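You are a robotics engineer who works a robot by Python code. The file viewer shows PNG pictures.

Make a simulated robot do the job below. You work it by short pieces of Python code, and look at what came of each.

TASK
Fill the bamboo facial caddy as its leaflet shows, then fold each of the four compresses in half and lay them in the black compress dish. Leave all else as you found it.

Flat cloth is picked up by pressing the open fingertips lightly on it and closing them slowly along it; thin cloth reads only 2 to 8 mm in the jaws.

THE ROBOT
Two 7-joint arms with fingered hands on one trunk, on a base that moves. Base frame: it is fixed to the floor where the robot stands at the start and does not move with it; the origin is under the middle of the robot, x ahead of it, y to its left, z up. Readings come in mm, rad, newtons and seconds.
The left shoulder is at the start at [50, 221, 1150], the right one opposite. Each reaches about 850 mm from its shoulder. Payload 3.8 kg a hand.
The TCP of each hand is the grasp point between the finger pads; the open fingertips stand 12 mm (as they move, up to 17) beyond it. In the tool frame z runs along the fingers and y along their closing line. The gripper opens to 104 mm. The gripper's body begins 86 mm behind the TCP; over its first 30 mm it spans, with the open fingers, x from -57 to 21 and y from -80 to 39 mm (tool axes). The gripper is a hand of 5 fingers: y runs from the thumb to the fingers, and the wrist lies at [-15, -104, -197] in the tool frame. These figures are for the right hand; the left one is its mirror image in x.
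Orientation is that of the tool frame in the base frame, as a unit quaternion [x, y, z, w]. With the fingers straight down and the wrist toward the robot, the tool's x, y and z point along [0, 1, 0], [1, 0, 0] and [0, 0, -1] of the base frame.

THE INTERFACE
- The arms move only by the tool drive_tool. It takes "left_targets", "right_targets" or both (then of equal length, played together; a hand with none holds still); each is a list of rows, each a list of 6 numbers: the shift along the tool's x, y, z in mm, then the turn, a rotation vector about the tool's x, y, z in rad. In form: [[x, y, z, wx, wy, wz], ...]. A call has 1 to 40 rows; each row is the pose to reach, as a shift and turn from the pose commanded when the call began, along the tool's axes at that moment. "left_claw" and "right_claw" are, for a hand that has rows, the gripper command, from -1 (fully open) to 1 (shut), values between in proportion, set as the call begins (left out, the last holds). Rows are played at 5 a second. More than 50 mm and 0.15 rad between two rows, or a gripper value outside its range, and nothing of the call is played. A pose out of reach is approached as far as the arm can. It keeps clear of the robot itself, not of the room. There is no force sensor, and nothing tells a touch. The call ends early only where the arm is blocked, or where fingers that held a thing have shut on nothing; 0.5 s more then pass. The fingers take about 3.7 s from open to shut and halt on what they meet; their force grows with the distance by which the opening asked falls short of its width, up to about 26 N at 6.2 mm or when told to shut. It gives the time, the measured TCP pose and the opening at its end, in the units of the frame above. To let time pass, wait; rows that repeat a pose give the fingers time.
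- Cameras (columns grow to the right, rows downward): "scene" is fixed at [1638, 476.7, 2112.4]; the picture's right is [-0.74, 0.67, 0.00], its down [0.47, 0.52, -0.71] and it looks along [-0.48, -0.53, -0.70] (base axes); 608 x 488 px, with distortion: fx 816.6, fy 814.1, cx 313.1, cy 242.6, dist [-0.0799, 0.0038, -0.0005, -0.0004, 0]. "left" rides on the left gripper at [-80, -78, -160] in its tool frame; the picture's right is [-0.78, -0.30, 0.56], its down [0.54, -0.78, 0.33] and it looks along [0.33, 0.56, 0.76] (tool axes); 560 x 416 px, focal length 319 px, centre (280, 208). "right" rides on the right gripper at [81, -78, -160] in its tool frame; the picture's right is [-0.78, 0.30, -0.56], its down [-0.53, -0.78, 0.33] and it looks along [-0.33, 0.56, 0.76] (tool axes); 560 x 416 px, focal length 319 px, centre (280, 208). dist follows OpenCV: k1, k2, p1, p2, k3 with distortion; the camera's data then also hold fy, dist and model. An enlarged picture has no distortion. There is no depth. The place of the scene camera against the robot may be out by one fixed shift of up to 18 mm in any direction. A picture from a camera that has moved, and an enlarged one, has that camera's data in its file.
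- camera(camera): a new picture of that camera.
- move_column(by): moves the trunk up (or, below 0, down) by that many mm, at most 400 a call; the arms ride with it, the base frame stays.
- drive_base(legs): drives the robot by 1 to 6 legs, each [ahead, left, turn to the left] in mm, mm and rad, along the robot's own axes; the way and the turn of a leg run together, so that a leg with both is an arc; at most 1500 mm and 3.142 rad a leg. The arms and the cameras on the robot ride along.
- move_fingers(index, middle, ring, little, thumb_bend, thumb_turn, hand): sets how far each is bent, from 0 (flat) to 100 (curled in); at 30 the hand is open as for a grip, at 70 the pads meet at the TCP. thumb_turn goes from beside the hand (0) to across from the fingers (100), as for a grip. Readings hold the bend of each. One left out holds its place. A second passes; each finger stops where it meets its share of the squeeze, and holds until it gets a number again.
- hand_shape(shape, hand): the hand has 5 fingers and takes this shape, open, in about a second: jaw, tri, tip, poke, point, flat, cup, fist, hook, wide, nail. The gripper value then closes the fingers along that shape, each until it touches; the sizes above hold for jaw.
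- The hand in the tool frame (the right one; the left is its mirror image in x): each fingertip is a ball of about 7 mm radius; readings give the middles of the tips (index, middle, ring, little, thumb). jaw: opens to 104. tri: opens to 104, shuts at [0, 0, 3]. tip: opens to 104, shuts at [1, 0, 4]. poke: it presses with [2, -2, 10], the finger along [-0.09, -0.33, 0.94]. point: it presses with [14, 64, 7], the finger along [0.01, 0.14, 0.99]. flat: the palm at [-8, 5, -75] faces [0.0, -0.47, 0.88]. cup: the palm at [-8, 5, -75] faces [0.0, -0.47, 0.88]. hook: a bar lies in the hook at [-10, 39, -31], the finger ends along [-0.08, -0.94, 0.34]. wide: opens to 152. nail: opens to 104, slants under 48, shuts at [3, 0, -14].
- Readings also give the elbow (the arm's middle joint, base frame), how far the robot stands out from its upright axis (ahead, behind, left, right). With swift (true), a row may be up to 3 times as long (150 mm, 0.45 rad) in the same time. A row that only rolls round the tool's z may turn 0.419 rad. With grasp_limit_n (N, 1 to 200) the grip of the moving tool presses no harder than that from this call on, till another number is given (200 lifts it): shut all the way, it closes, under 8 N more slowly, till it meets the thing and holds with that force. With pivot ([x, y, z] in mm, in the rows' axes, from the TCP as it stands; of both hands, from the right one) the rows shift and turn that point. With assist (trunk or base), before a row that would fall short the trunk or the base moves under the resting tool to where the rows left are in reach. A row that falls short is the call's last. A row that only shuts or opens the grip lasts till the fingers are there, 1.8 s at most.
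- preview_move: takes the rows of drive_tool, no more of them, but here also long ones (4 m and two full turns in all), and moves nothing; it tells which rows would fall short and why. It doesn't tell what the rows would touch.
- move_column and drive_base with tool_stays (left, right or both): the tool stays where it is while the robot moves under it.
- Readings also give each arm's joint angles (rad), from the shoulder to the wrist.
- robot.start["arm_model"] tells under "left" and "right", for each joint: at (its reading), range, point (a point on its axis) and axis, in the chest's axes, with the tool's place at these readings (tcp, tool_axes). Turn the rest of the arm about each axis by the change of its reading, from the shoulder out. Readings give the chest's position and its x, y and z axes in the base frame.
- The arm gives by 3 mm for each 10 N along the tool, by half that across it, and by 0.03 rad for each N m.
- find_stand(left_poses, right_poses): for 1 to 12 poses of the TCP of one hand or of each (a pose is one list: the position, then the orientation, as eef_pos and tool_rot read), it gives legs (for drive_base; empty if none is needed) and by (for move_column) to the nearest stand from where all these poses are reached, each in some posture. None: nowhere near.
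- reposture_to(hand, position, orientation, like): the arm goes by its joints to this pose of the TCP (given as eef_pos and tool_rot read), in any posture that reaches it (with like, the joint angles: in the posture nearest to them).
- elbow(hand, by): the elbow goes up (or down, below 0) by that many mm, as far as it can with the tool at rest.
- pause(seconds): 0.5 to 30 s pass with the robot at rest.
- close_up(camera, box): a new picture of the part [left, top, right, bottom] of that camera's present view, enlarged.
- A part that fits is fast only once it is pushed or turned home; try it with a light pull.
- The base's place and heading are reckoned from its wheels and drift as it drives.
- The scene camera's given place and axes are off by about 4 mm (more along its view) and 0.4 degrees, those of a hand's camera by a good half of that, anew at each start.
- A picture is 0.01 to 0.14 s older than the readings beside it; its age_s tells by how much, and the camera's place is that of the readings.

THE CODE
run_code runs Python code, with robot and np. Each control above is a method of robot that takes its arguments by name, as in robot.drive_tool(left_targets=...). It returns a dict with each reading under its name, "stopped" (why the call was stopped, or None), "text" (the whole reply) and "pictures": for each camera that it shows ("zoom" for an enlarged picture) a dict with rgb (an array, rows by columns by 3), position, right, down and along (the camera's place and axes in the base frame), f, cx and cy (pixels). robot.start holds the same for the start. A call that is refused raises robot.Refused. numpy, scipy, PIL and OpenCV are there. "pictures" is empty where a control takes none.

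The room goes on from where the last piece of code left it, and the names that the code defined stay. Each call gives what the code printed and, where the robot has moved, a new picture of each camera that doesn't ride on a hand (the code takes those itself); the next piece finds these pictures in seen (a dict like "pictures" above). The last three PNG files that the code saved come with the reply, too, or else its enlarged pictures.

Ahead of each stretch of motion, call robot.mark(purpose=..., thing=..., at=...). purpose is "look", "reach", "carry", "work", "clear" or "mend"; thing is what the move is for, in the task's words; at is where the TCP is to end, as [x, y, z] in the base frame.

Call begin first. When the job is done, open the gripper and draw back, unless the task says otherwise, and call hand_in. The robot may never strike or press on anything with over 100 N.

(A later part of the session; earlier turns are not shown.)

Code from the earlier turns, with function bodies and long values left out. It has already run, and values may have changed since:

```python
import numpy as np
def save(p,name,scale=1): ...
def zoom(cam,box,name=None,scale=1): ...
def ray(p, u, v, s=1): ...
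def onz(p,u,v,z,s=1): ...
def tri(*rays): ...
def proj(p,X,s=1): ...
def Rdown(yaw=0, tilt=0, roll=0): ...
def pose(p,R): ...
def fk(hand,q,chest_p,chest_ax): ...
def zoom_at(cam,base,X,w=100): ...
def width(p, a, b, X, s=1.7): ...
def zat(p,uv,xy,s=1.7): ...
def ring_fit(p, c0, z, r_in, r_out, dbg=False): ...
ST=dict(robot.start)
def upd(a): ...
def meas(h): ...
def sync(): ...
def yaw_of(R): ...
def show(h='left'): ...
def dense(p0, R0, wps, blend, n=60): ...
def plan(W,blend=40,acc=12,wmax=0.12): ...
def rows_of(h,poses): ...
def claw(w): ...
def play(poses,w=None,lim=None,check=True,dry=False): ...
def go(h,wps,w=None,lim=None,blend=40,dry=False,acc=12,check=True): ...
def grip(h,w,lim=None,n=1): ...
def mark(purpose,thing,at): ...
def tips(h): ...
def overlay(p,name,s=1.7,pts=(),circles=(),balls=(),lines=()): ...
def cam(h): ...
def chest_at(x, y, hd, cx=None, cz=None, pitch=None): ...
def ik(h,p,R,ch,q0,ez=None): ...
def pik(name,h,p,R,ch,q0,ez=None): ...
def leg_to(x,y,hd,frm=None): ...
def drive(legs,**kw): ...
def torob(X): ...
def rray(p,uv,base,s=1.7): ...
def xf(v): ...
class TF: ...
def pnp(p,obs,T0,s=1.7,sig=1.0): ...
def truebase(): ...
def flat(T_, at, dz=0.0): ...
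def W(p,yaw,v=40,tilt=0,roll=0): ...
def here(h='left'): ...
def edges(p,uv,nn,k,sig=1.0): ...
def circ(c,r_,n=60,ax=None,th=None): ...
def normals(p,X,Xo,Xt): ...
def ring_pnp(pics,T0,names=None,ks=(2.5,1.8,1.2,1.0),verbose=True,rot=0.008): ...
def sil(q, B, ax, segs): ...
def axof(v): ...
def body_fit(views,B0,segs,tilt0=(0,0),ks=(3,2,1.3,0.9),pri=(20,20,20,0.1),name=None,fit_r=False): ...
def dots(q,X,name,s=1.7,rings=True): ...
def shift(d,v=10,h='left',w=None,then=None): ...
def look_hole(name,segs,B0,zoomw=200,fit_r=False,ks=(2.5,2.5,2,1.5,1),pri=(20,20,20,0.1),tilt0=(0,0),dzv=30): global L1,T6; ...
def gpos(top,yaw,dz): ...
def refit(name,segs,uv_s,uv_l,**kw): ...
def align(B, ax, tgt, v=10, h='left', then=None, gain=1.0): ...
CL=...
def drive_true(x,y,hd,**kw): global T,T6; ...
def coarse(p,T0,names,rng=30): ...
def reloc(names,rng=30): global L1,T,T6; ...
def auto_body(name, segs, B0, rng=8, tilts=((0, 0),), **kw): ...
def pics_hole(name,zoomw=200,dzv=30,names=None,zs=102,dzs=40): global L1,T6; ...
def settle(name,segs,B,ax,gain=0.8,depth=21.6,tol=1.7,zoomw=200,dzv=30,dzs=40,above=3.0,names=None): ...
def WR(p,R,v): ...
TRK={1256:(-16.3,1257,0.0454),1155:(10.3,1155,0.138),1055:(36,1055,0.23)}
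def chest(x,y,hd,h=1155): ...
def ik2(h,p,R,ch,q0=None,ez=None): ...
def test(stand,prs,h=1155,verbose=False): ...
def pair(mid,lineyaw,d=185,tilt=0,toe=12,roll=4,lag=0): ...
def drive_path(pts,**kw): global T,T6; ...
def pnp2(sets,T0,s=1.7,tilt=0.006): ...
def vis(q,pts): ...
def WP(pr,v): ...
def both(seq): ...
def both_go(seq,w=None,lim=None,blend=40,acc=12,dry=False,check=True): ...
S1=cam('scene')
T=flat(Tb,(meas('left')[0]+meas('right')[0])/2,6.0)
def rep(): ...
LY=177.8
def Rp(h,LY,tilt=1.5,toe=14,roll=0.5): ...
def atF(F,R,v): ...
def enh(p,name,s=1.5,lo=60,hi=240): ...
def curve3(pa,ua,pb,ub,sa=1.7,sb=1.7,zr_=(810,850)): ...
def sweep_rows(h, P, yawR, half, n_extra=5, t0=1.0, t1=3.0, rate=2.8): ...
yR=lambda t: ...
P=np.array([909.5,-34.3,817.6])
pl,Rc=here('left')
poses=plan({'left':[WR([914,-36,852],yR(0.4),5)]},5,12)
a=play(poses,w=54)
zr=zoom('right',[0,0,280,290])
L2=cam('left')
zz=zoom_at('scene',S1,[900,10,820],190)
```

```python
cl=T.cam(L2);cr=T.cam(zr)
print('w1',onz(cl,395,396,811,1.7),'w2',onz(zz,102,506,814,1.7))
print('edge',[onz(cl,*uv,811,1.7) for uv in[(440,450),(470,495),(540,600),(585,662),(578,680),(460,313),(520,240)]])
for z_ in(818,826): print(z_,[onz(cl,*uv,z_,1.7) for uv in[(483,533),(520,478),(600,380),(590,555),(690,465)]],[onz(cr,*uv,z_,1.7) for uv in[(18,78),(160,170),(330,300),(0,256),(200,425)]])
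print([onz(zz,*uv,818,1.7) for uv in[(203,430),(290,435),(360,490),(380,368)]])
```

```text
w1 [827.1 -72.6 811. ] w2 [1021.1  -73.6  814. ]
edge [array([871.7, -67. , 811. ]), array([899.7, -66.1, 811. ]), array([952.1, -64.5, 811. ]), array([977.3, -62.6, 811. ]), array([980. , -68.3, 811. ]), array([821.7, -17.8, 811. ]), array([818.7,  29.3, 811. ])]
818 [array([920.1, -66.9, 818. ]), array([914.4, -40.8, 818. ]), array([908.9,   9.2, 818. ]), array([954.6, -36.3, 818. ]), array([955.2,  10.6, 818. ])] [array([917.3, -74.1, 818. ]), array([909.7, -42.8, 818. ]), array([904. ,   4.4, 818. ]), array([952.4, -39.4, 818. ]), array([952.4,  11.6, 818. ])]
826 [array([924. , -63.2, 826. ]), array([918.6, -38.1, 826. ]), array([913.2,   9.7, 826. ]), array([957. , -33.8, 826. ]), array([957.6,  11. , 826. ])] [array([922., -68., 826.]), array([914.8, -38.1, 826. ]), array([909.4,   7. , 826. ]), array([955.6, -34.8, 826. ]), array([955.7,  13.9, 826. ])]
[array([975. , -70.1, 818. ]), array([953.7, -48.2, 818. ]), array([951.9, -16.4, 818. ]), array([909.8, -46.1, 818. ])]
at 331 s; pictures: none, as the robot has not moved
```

```python
ft=np.array([0,35.3,4.3]); Rd=yR(-10)
go('left',[atF([905,-27,832],Rd,8),atF([905,-27,814.8],Rd,4)],blend=5); rep()
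go('left',[atF([867,-21,814.8],Rd,6)],check=True); rep()
zr=zoom('right',[0,0,280,290]); enh(zr,'R.png',1.7,lo=0,hi=255)
L2=cam('left');save(L2,'L.png',1.7)
zz=zoom_at('scene',S1,[900,10,820],190); overlay(zz,'Z.png',s=1.7,pts=[[792.7,-47.3,814],[1020.4,-73.7,814]])
print([T(t) for t in tips('left')[[0,1,4]]])
```

```text
left meas [936.9 -36.7 825.6] cmd [937.8 -36.2 825. ] w 54.7 [[-8.1, 33.8, 5.0], [9.2, 34.3, 3.6], [0.7, -34.4, 3.1]] dR [-0.4  0.1 -0. ]
right meas [930.4 126.7 844.7] cmd [929.8 126.7 844.7] w 0.0 [[8.3, -3.8, 2.4], [-8.9, -4.6, 1.9], [-0.7, -14.0, 1.7]] dR [-0.1  0.1  0.1]
left meas [901.3 -30.2 826.6] cmd [899.8 -30.2 825. ] w 55.2 [[-9.6, 35.0, 5.6], [8.9, 34.7, 4.2], [0.7, -34.4, 3.1]] dR [-0.2  0.1  0.1]
right meas [931.  126.4 845.2] cmd [929.8 126.7 844.7] w 0.0 [[8.3, -3.8, 2.4], [-8.9, -4.6, 1.9], [-0.7, -14.0, 1.7]] dR [-0.1  0.1  0.1]
[array([871.5, -11.7, 815.6]), array([866.7, -29.6, 816.4]), array([934.3, -39.9, 829.2])]
at 336 s; pictures: scene, R.png, L.png, Z.png
```

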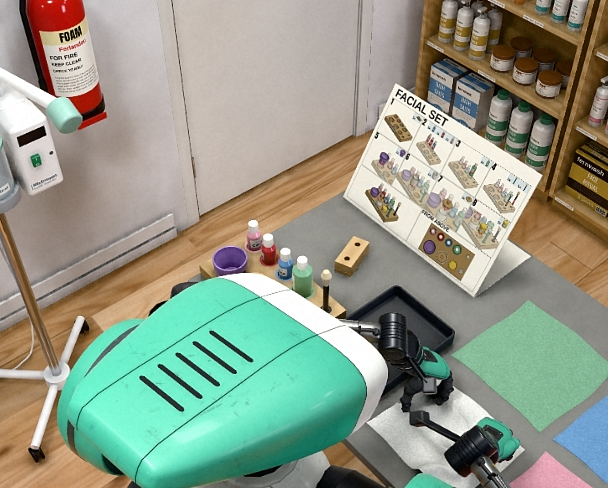

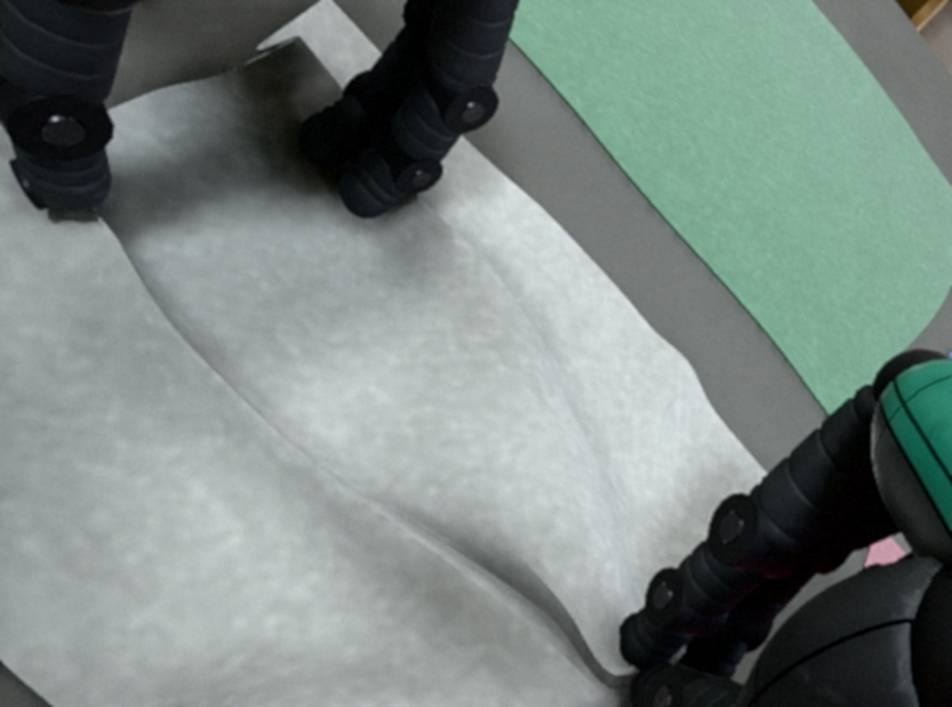

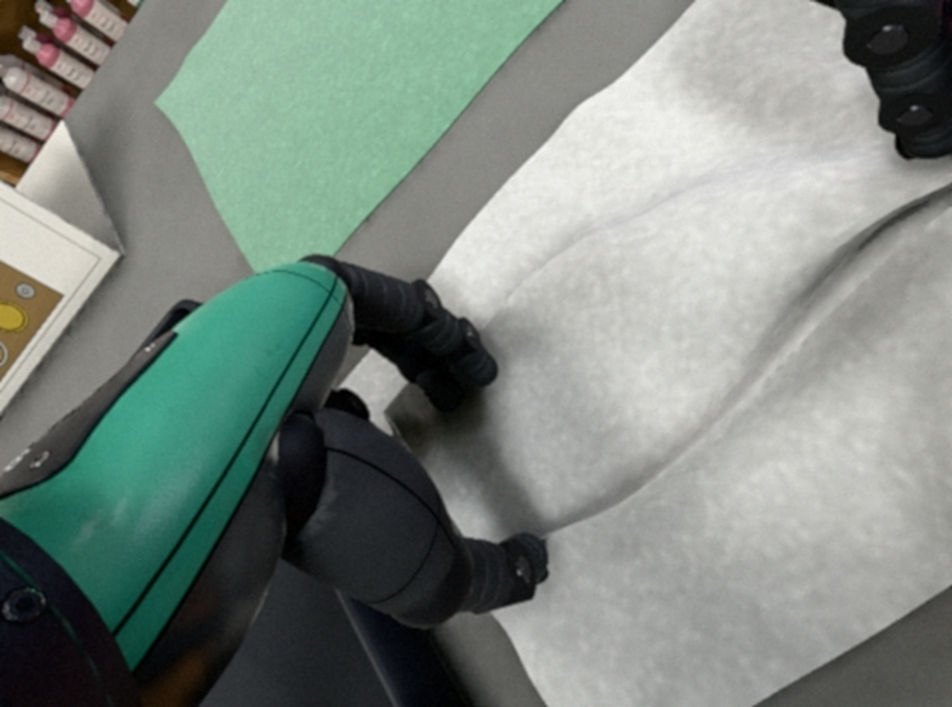

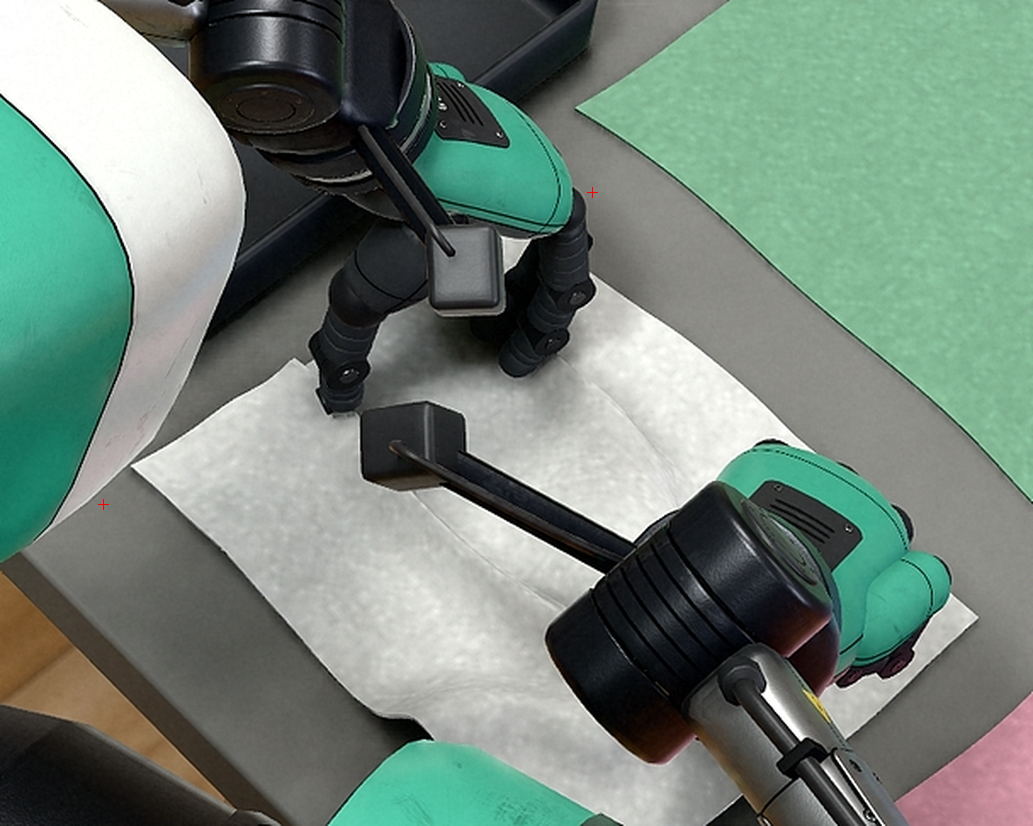

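```python
cl=T.cam(L2);cr=T.cam(zr)
for z_ in(814,820): print(z_,[onz(cl,*uv,z_,1.7) for uv in[(550,532),(620,502),(700,440)]],[onz(cr,*uv,z_,1.7) for uv in[(100,215),(140,280),(200,350)]],onz(zz,345,416,z_,1.7),onz(zz,296,360,z_,1.7))
print('w2',onz(zz,131,466,814,1.7),onz(zz,225,552,814,1.7),'w1',onz(cr,326,0,811,1.7),[onz(cr,*uv,811,1.7) for uv in[(110,108),(235,68),(470,140)]])
z=zoom('left',[220,220,380,400]); enh(z,'L.png',1.5,lo=0,hi=220)
```

```text
814 [array([933.4, -32.3, 814. ]), array([941.9,  -7. , 814. ]), array([944.8,  25.3, 814. ])] [array([928.1, -41.2, 814. ]), array([933.9, -24.1, 814. ]), array([937.4,  -3.6, 814. ])] [931.5 -42.2 814. ] [927.3 -70.1 814. ]
820 [array([934.5, -30.3, 820. ]), array([942.8,  -5.9, 820. ]), array([945.6,  25.4, 820. ])] [array([931.3, -37.8, 820. ]), array([936.9, -21.2, 820. ]), array([940.3,  -1.5, 820. ])] [934.8 -39.8 820. ] [930.6 -67.6 820. ]
w2 [1002.2  -78.4  814. ] [1002.4  -32.2  814. ] w1 [816.  -75.6 811. ] [array([902.1, -65.8, 811. ]), array([863.5, -64.9, 811. ]), array([813.7, -16.6, 811. ])]
at 336 s; pictures: L.png
```

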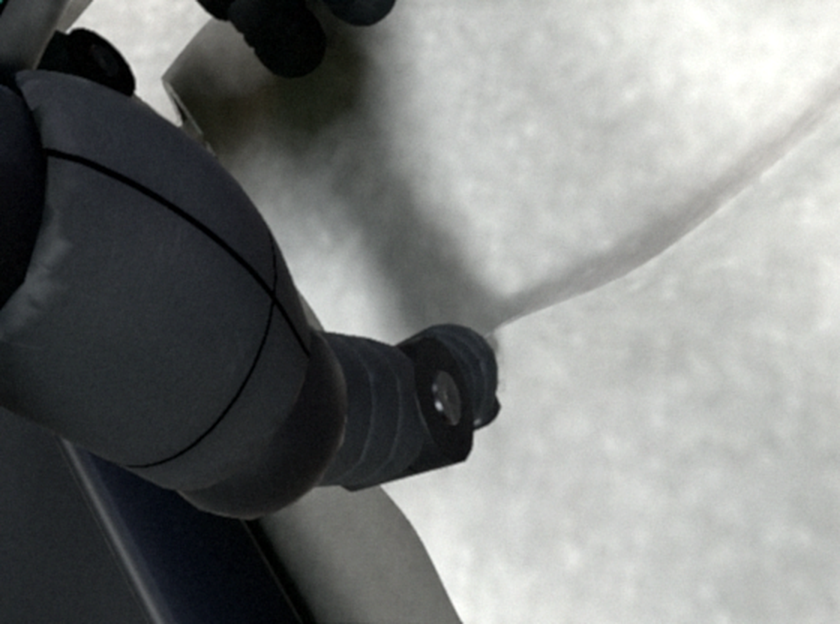

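```python
P=np.array([894.5,-33,817.6])
mark('reach','white compress',T.inv()(P))
poses=plan({'left':[WR([897,-32,830],yR(-6),5)]},5,12); poses['left']+=[poses['left'][-1]]*max(0,4-len(poses['left']))
play(poses,w=40)
go('left',[WR(P+[0,0,8],yR(0.2),5),WR(P,yR(0.4),4)],blend=4); rep(); print([T(t) for t in tips('left')[[0,1,4]]])
zr=zoom('right',[0,0,200,150]); enh(zr,'R.png',1.7,lo=0,hi=230)
```

```text
STOPPED stopped in row 6 (left hand): the held thing left the tool; the commanded pose is now the measured one
left meas [893.8 -32.4 820.6] cmd [894.5 -33.  817.6] w 38.6 [[-9.5, 27.9, 4.0], [8.5, 26.1, 4.1], [0.3, -28.8, 2.7]] dR [-0.  -0.1 -0.1]
right meas [930.6 126.6 845.1] cmd [930.1 126.4 844.9] w 0.0 [[8.3, -3.8, 2.4], [-8.9, -4.6, 1.9], [-0.7, -14.0, 1.7]] dR [-0.1  0.1 -0.1]
[array([869.3, -16. , 816.8]), array([866.3, -33.8, 816.7]), array([921.5, -40.2, 817.7])]
at 340 s; pictures: scene, R.png
```

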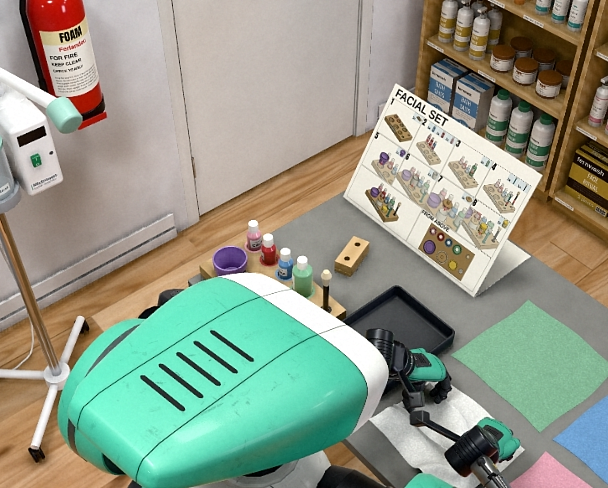

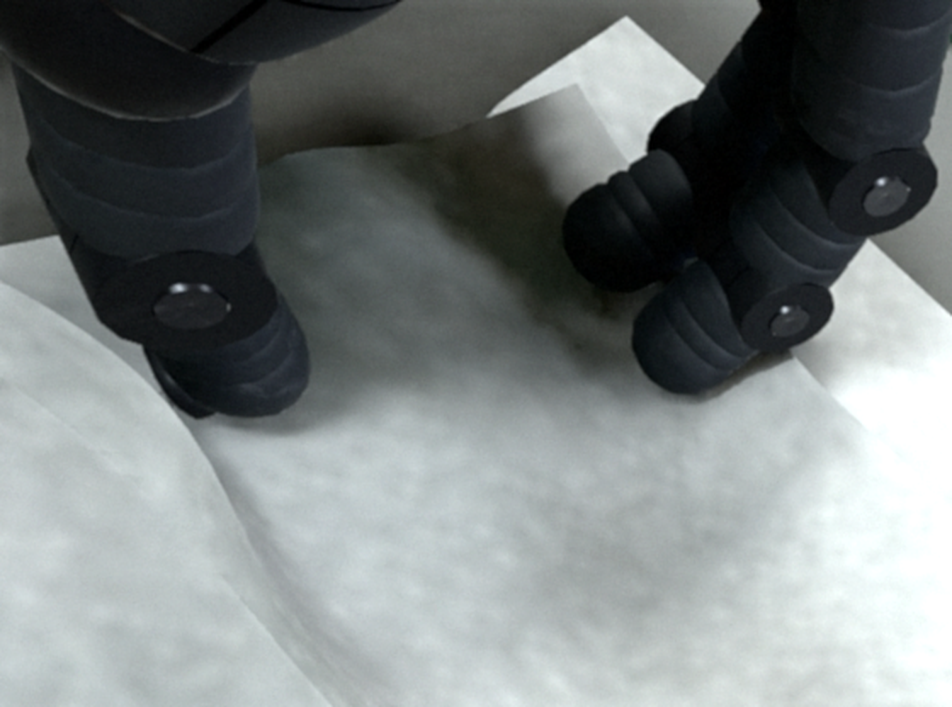

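```python
rows=sweep_rows('left',P,yR,18,n_extra=4,t0=0.4,t1=0.6)
a=play({'left':rows},w=0,lim=200); rep(); print([T(t) for t in tips('left')[[0,1,4]]])
zr=zoom('right',[0,0,200,150]); enh(zr,'R.png',1.7,lo=0,hi=230)
L2=cam('left');save(L2,'L.png',1.7)
```

```text
left meas [910.2 -35.6 821.3] cmd [911.9 -37.7 817.6] w 5.3 [[-6.3, 7.6, 4.0], [10.2, 11.3, 0.5], [1.9, -1.3, 0.5]] dR [-0.4 -0.2  0.1]
right meas [930.1 126.8 844.9] cmd [930.1 126.4 844.9] w 0.0 [[8.3, -3.8, 2.4], [-8.9, -4.6, 1.9], [-0.7, -14.0, 1.7]] dR [-0.1  0.1 -0.1]
[array([904.5, -27.5, 817.4]), array([896.6, -42.4, 821. ]), array([910.9, -37.7, 820.8])]
at 343 s; pictures: scene, R.png, L.png
```

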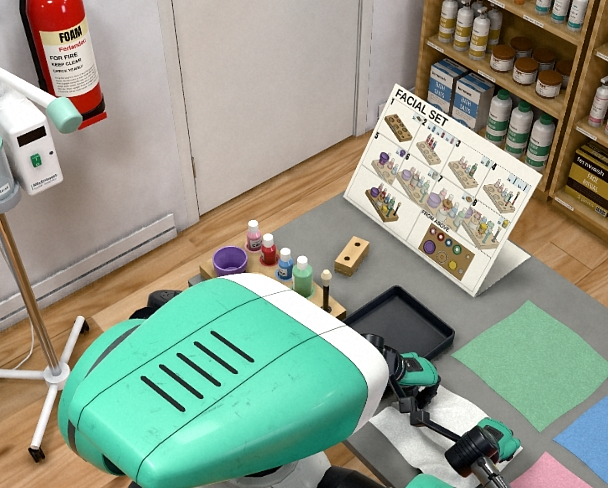

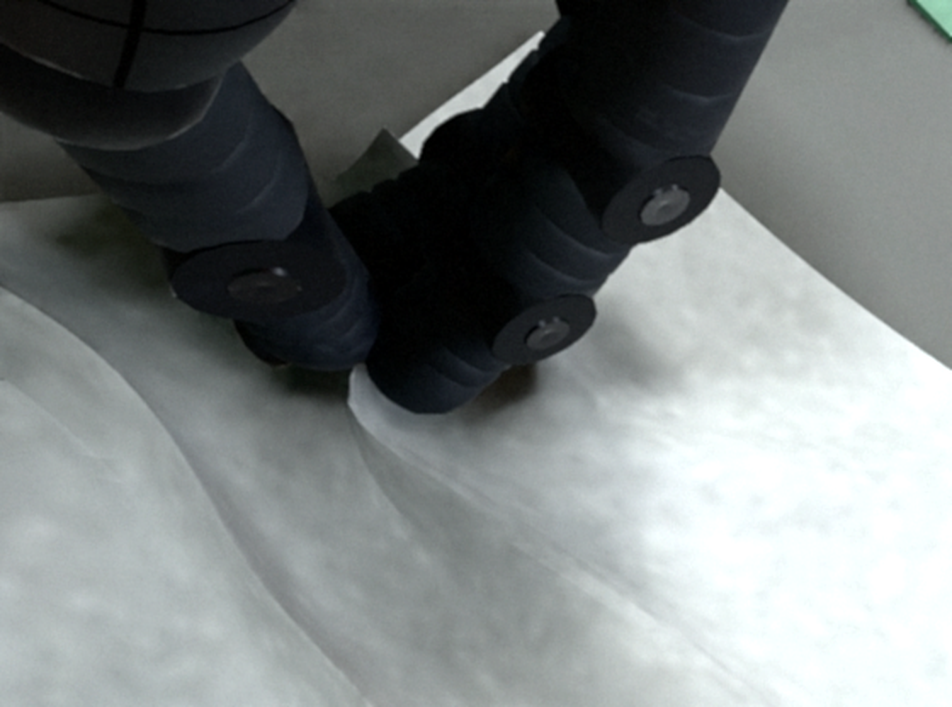

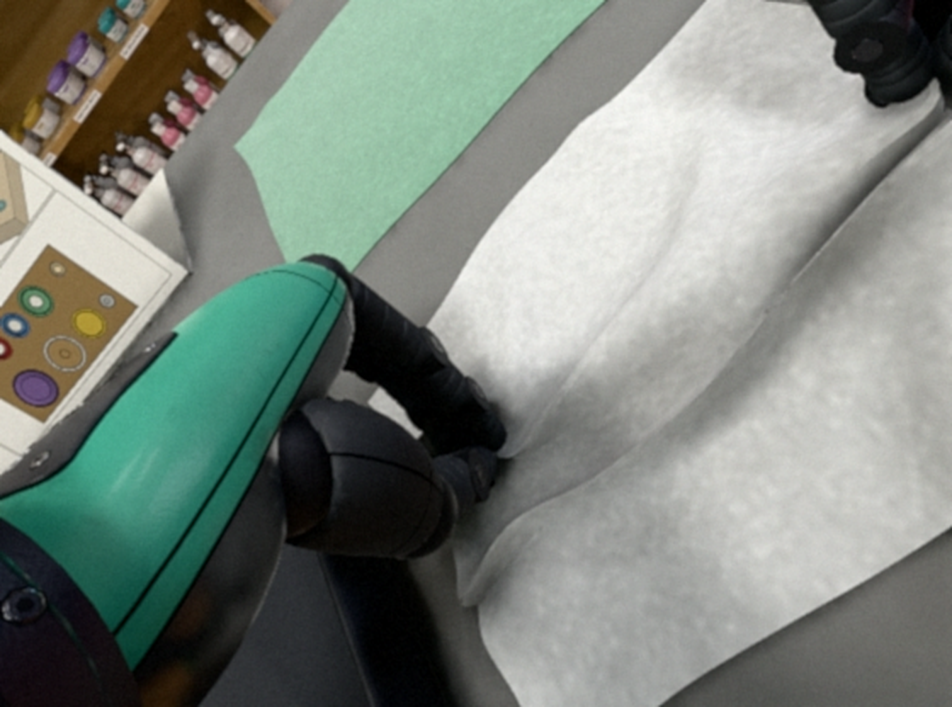

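```python
OFF={'left':np.array([-1,3,0.]),'right':np.array([0,-9,0.])}
def hold(mid,ly,d=166,tilt=0,toe=14,roll=2,lag=0):
    pr=pair(mid,ly,d=d,tilt=tilt,toe=toe,roll=roll,lag=lag)
    return {h:(pr[h][0]-pr[h][1]@OFF[h],pr[h][1]) for h in pr}
for h in OFF: print(here(h)[0]+here(h)[1]@OFF[h])
pl,Rc=here('left'); pr_,Rr=here('right')
first={'left':WR(pl+[0,0,24],Rc,7),'right':WR(pr_,Rr,7)}
seq=[first,WP(hold([923,46,880],172,d=165),12),WP(hold([923,46,965],176),20)]
mark('work','white compress',seq[-1]['right'][0])
a=both_go(seq,blend=15); rep()
R2=cam('right');save(R2,'R.png',1.7)
L2=cam('left');save(L2,'L.png',1.7)
zz=zoom_at('scene',S1,[920,46,900],200); save(zz,'Z.png',1.7)
```

```text
[909.2 -36.  817.6]
[938.9 128.3 844.6]
left meas [919.3 -38.7 964.4] cmd [919.8 -38.7 965. ] w 5.4 [[-2.4, 8.7, 3.3], [8.8, 11.2, 1.6], [4.7, -0.8, -0.4]] dR [ 0.2 -0.1  0.1]
right meas [920.  127.3 965.3] cmd [919.9 127.2 965. ] w 0.0 [[8.3, -3.8, 2.4], [-8.9, -4.6, 1.9], [-0.7, -14.0, 1.7]] dR [-0.2  0.  -0.2]
at 349 s; pictures: scene, R.png, L.png, Z.png
```

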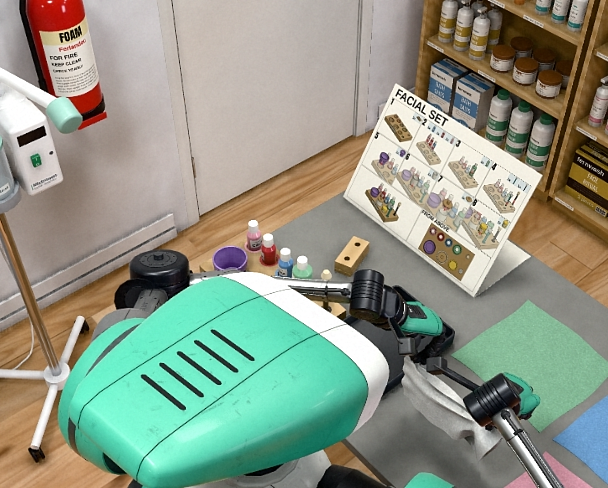

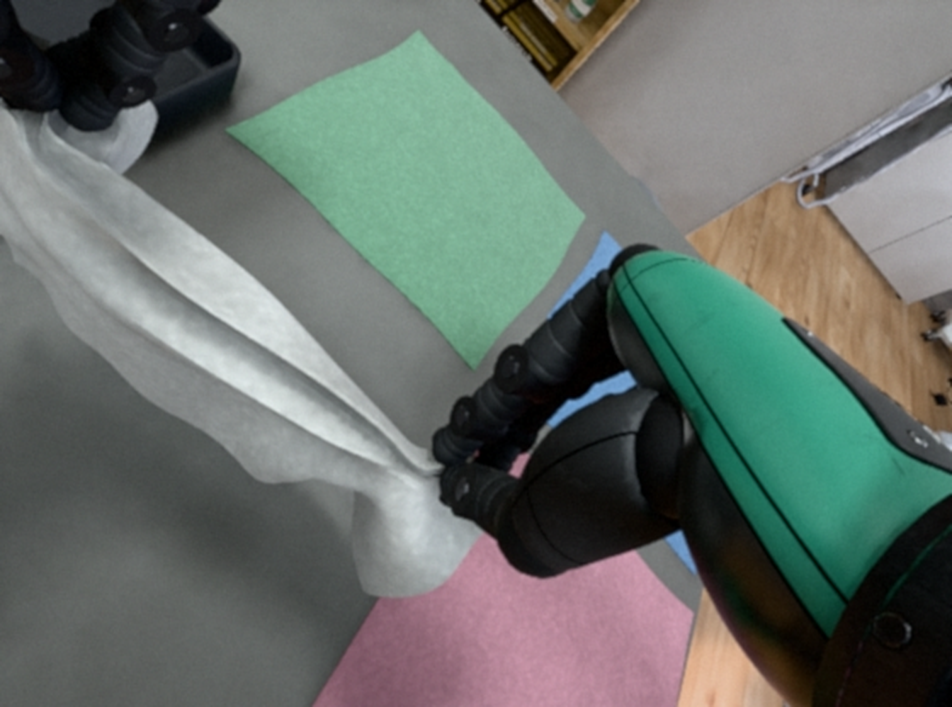

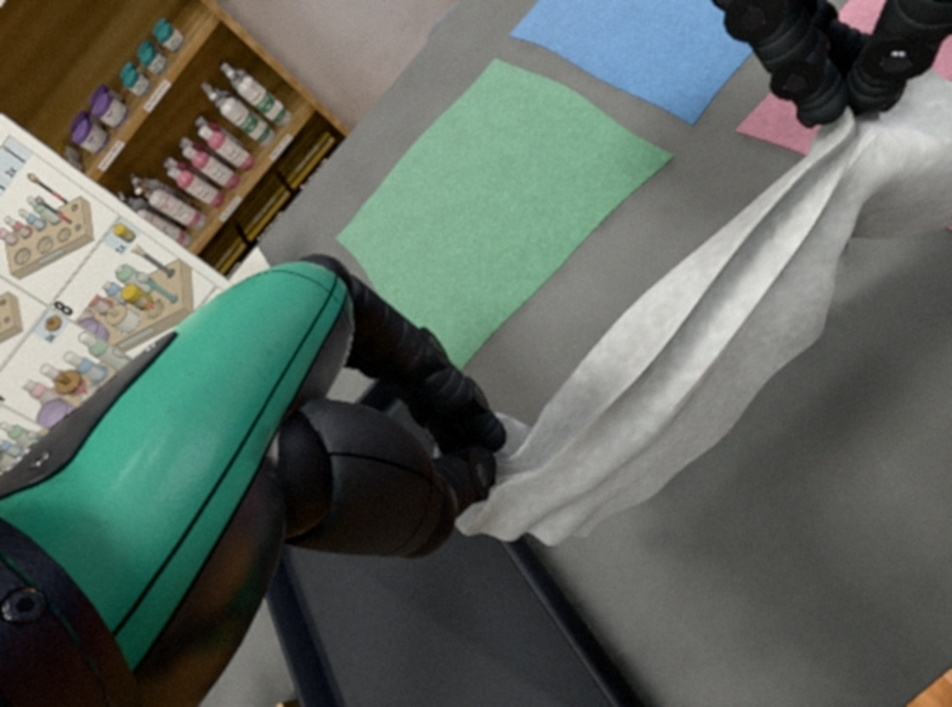

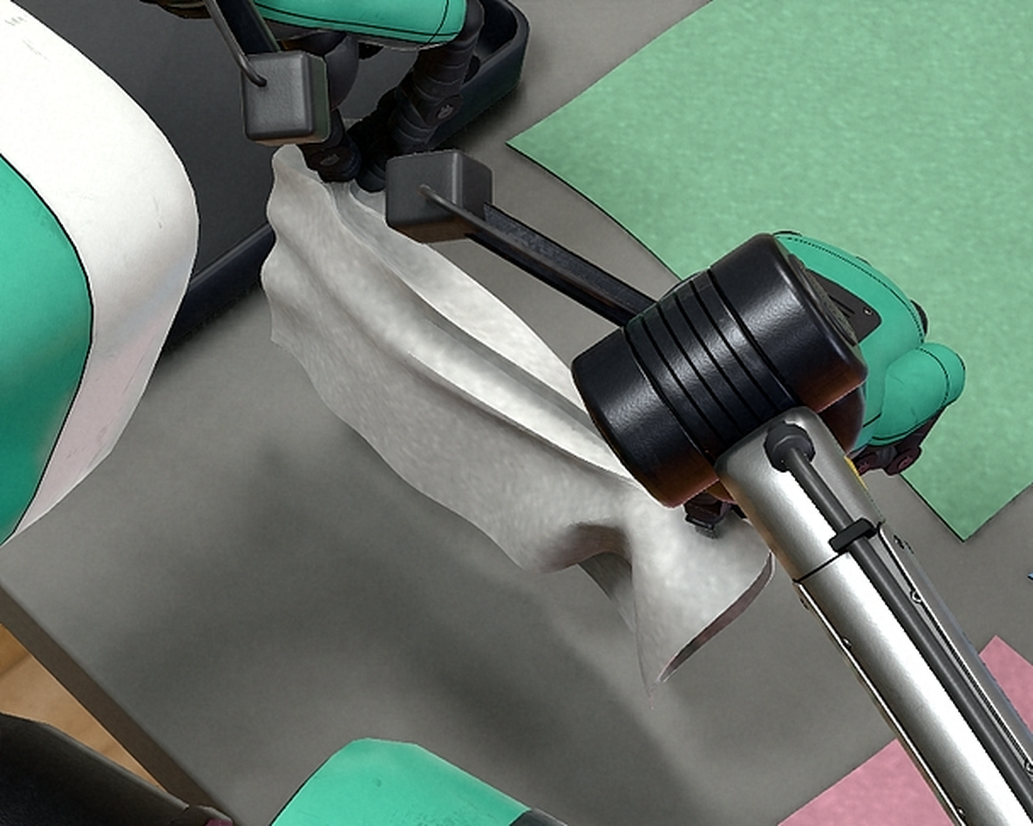

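```python
def onx(p,u,v,x,s=1.7):
    o,d=ray(p,u,v,s); return o+d*(x-o[0])/d[0]
for uv in[(272,342),(420,488),(530,570),(657,684),(650,697),(610,597)]: print(uv,[onx(zz,*uv,x) for x in(925,940)])
print(truebase(),TRK)
DY=268.2
def dishp(y,z,tilt,lag,d=171,x=None): return hold([877+(y+185)*0.031 if x is None else x,y,z],DY,d=d,tilt=tilt,lag=lag)
import itertools,time
t0=time.time()
for st in[(1386,97,195),(1386,97,215),(1340,100,205),(1310,100,205),(1310,100,215),(1310,100,225),(1300,150,215),(1300,150,225),(1300,50,210)]:
    print(st,[(lag,tilt,test(st,[dishp(-250,950,tilt,lag),dishp(-130,835,tilt,lag)],1256)) for lag in(0,20) for tilt in(0,15)])
print(time.time()-t0)
```

```text
(272, 342) [array([925. , -59.9, 848.7]), array([940. , -48.6, 875.3])]
(420, 488) [array([925. ,  14.8, 837.5]), array([940. ,  24.5, 864.4])]
(530, 570) [array([925. ,  65.9, 844.2]), array([940. ,  74.6, 870.9])]
(657, 684) [array([925. , 124.2, 841.1]), array([940. , 131.7, 867.9])]
(650, 697) [array([925. , 123. , 830.8]), array([940. , 130.5, 857.9])]
(610, 597) [array([925. ,  98.7, 866.3]), array([940. , 106.7, 892.6])]
[np.float64(1386.2), np.float64(97.1), np.float64(-165.1)] {1256: (-16.3, 1257, 0.0454), 1155: (10.3, 1155, 0.138), 1055: (36, 1055, 0.23)}
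(1386, 97, 195) [(0, 0, -0.91), (0, 15, -0.71), (20, 0, -0.67), (20, 15, -0.47)]
(1386, 97, 215) [(0, 0, -0.29), (0, 15, -0.08), (20, 0, -0.04), (20, 15, 0.38)]
(1340, 100, 205) [(0, 0, -0.34), (0, 15, -0.12), (20, 0, -0.1), (20, 15, 0.26)]
(1310, 100, 205) [(0, 0, -0.17), (0, 15, 0.13), (20, 0, 0.29), (20, 15, 0.21)]
(1310, 100, 215) [(0, 0, 0.34), (0, 15, 0.14), (20, 0, 0.48), (20, 15, 0.26)]
(1310, 100, 225) [(0, 0, 0.37), (0, 15, 0.15), (20, 0, 0.54), (20, 15, 0.32)]
(1300, 150, 215) [(0, 0, -0.1), (0, 15, 0.18), (20, 0, 0.44), (20, 15, 0.32)]
(1300, 150, 225) [(0, 0, 0.43), (0, 15, 0.22), (20, 0, 0.61), (20, 15, 0.39)]
(1300, 50, 210) [(0, 0, 0.27), (0, 15, 0.09), (20, 0, 0.38), (20, 15, 0.17)]
10.022610664367676
at 349 s; pictures: none, as the robot has not moved
```

```python
st=(1328,80,218)
print([(lag,tilt,test(st,[dishp(-250,950,tilt,lag),dishp(-130,835,tilt,lag)],1256)) for lag in(0,10,20) for tilt in(5,15)])
test(st,[dishp(-250,950,10,10),dishp(-130,835,15,10)],1256,verbose=True)
mark('carry','white compress',T.inv()([792,-135,836]))
a=drive_path([(1328,80,218-360)])
rep()
R2=cam('right');L2=cam('left')
DISH=[np.array(c+[842.]) for c in([727.4,-264.4],[732.6,-96.4],[1027.6,-105.6],[1022.4,-273.6])]
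pts=[CL[k] for k in CL if k[0]!='w']
overlay(T.cam(L2),'L.png',pts=pts,lines=[DISH+DISH[:1]]); overlay(T.cam(R2),'R.png',pts=pts,lines=[DISH+DISH[:1]])
```

```text
[(0, 5, 0.28), (0, 15, 0.14), (10, 5, 0.34), (10, 15, 0.2), (20, 5, 0.42), (20, 15, 0.28)]
   left e 0.0 m 0.37 [1.53, 0.34, -1.85, 1.78, 0.69, -1.64, 1.99] el [1267. -339. 1224.] wr [1029. -133. 1128.]
   right e 0.0 m 0.90 [1.21, 0.5, -1.24, 1.1, 1.63, -0.79, -0.58] el [ 904.  177. 1157.] wr [ 765. -120. 1127.]
   left e 0.0 m 0.20 [1.12, -0.0, -1.85, 1.49, 0.35, -1.81, 2.09] el [1229. -241. 1108.] wr [1033.    2. 1002.]
   right e 0.0 m 1.00 [0.84, 0.79, -1.14, 1.31, 1.86, -0.57, -0.97] el [ 925.  285. 1106.] wr [ 769.   15. 1001.]
[[60.13, -10.69, 0.4]]
base [1354.6, 149.0, -2.357] stands [540.0, 360.0, 440.0, 510.0] chest [1369.1, 162.9, 1255.9] stopped None
true base guess [np.float64(1328.0), np.float64(80.0), np.float64(-142.0)]
left meas [ 952.  -224.6  965.8] cmd [ 952.  -224.6  965.8] w 5.4 [[-2.4, 8.7, 3.3], [8.5, 11.8, 2.1], [5.3, -1.1, 0.9]] dR [0. 0. 0.]
right meas [887.9 -71.8 966. ] cmd [887.9 -71.8 966. ] w 0.0 [[8.3, -3.8, 2.4], [-8.9, -4.6, 1.9], [-0.7, -14.0, 1.7]] dR [0. 0. 0.]
at 352 s; pictures: scene, L.png, R.png
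```

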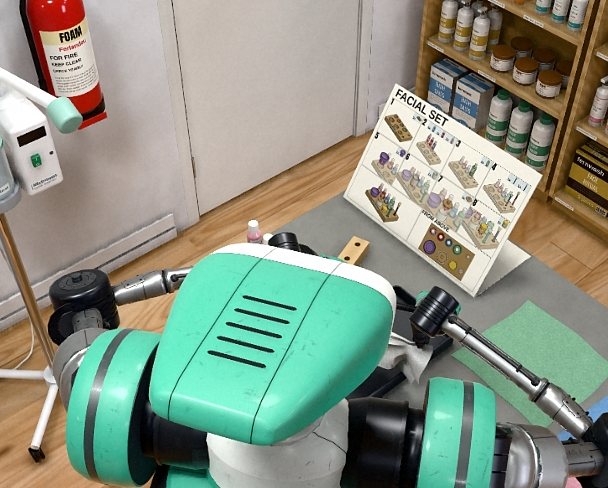

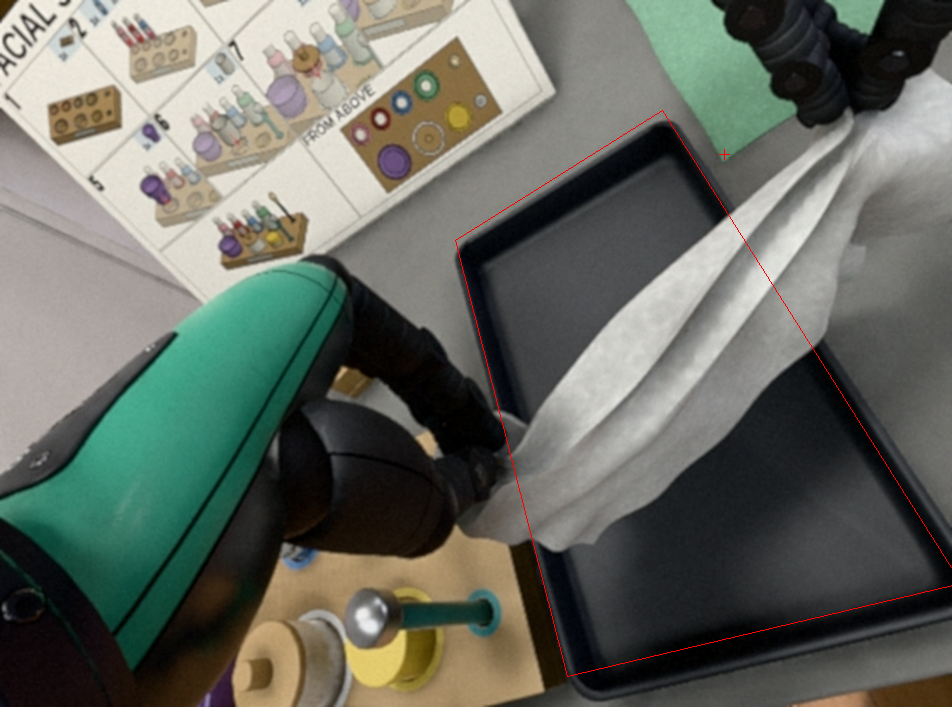

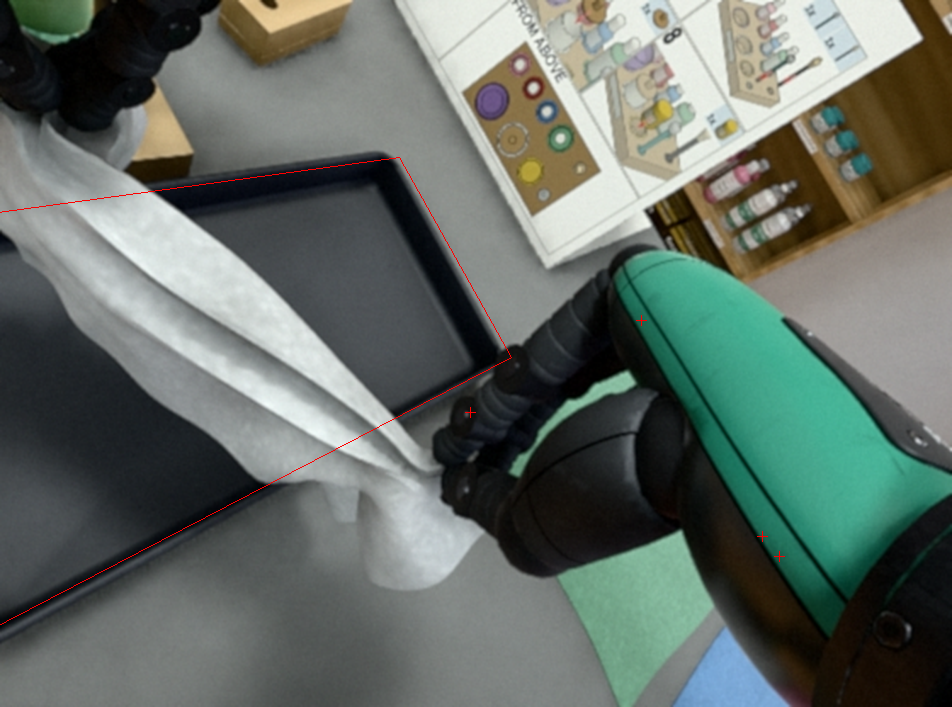

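```python
show('left');show('right')
pm=np.mean([here(h)[0]+here(h)[1]@OFF[h] for h in OFF],0); print(pm)
seq=[]
for f in(0.25,0.5,0.75,1.0):
    m=pm+(np.array([880,-246,968])-pm)*f
    seq.append(WP(hold(m,198.9+(DY-198.9)*f,d=166+5*min(1,2*f),tilt=8*f,lag=16*f),22))
lay=[WP(hold([881,-225,935],DY,d=171,tilt=9,lag=16),12),WP(hold([884,-130,840],DY,d=171,tilt=12,lag=16),12)]
both_go(seq+lay,dry=True,blend=20)
a=both_go(seq,blend=20); rep(); show('left'); show('right')
R2=cam('right');L2=cam('left')
overlay(T.cam(L2),'L.png',pts=pts,lines=[DISH+DISH[:1]]); overlay(T.cam(R2),'R.png',pts=pts,lines=[DISH+DISH[:1]])
```

```text
left t 350.6 p [1018.2 -198.9  959.8] yaw -168.2 z-axis [-0.003, 0.034, -0.999] w 5.4 elbow [1439.8, -290.9, 1147.8] q [1.152, 0.637, -1.323, 1.84, 0.857, -1.079, 0.66] stopped None
right t 350.6 p [936.1 -55.  960. ] yaw -140.0 z-axis [0.019, -0.031, -0.999] w 0.0 elbow [937.0, 348.1, 1107.9] q [0.703, 0.906, -0.92, 2.206, 0.497, -1.456, 1.143] stopped None
[ 922.2 -145.4  965.9]
32 rows every row is in reach
left fingertips at the last pose, as now bent (base frame): [[1020.0, -111.0, 830.0], [1029.0, -119.0, 834.0], [1051.0, -98.0, 899.0], [1063.0, -100.0, 904.0], [1031.0, -105.0, 832.0]]
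right fingertips at the last pose, as now bent (base frame): [[862.0, -126.0, 833.0], [845.0, -126.0, 832.0], [826.0, -114.0, 898.0], [813.0, -113.0, 902.0], [853.0, -117.0, 830.0]]
left meas [ 966.3 -247.6  967.4] cmd [ 967.9 -246.7  967.7] w 5.4 [[-2.4, 8.7, 3.3], [8.5, 11.8, 2.1], [5.3, -1.1, 0.9]] dR [-0.   0.  -0.1]
right meas [ 794.5 -253.6  968.6] cmd [ 793.9 -252.2  969.3] w 0.0 [[8.3, -3.8, 2.4], [-9.0, -4.3, 1.9], [-1.1, -13.2, 1.5]] dR [ 0.2  0.2 -0. ]
left t 356.6 p [1035.2 -220.   961.4] yaw -115.0 z-axis [-0.019, -0.124, -0.992] w 5.4 elbow [1387.8, -258.8, 1116.0] q [1.073, 0.414, -1.332, 1.847, 0.316, -1.777, 1.546] stopped None
right t 356.6 p [ 865.4 -246.7  962.6] yaw -86.8 z-axis [0.05, -0.132, -0.99] w 0.0 elbow [940.1, 192.8, 1123.2] q [1.056, 0.442, -0.934, 1.178, 1.269, -0.956, -0.379] stopped None
at 357 s; pictures: scene, L.png, R.png
```

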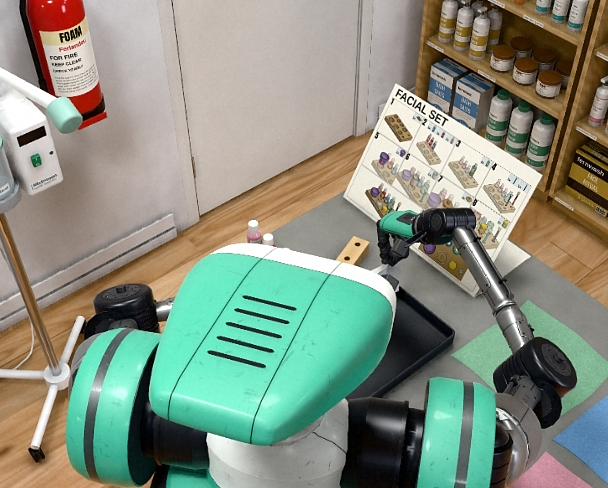

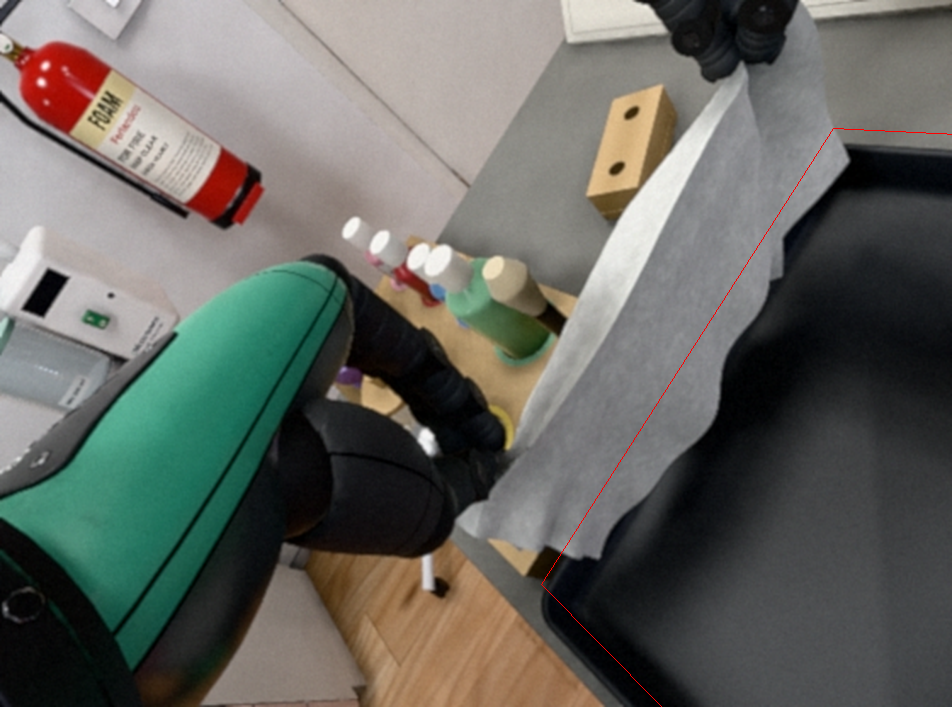

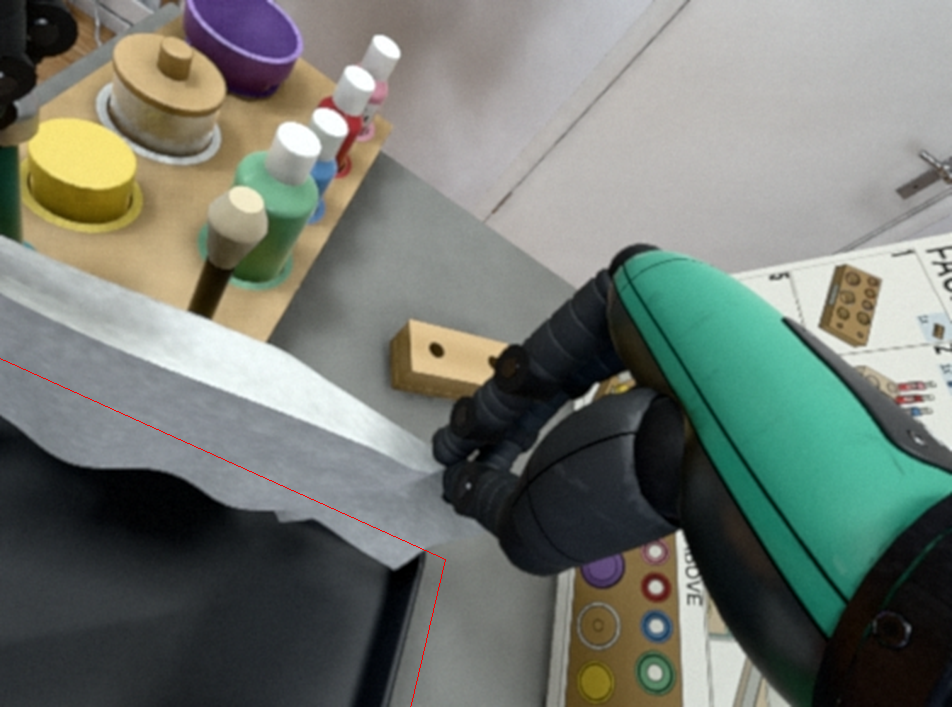

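```python
lay=[WP(hold([882,-238,942],DY,d=171,tilt=9,lag=16),12),WP(hold([885,-135,838],DY,d=171,tilt=12,lag=16),12),WP(hold([885,-128,832],DY,d=171,tilt=12,lag=16),6)]
a=both_go(lay,blend=12); rep(); show('left'); show('right')
R2=cam('right');L2=cam('left')
overlay(T.cam(L2),'L.png',pts=pts,lines=[DISH+DISH[:1]]); overlay(T.cam(R2),'R.png',pts=pts,lines=[DISH+DISH[:1]])
```

```text
left meas [ 971.4 -129.8  831.9] cmd [ 972.9 -128.7  831.5] w 5.4 [[-2.4, 8.7, 3.3], [8.5, 11.8, 2.1], [5.3, -1.1, 0.9]] dR [-0.2 -0.1 -0.4]
right meas [ 798.8 -135.6  832.5] cmd [ 799.  -134.1  833.9] w 0.0 [[8.3, -3.8, 2.4], [-9.0, -4.3, 1.9], [-1.1, -13.2, 1.5]] dR [ 0.1  0.3 -0.1]
left t 360.9 p [1026.  -102.4  825.9] yaw -115.0 z-axis [-0.016, -0.194, -0.981] w 5.4 elbow [1344.0, -174.8, 1055.2] q [0.869, 0.103, -1.6, 1.557, 0.042, -1.763, 1.803] stopped None
right t 360.9 p [ 855.4 -129.1  826.5] yaw -86.8 z-axis [0.058, -0.203, -0.977] w 0.0 elbow [955.1, 305.1, 1071.1] q [0.658, 0.702, -0.864, 1.34, 1.47, -0.675, -0.702] stopped None
at 361 s; pictures: scene, L.png, R.png
```

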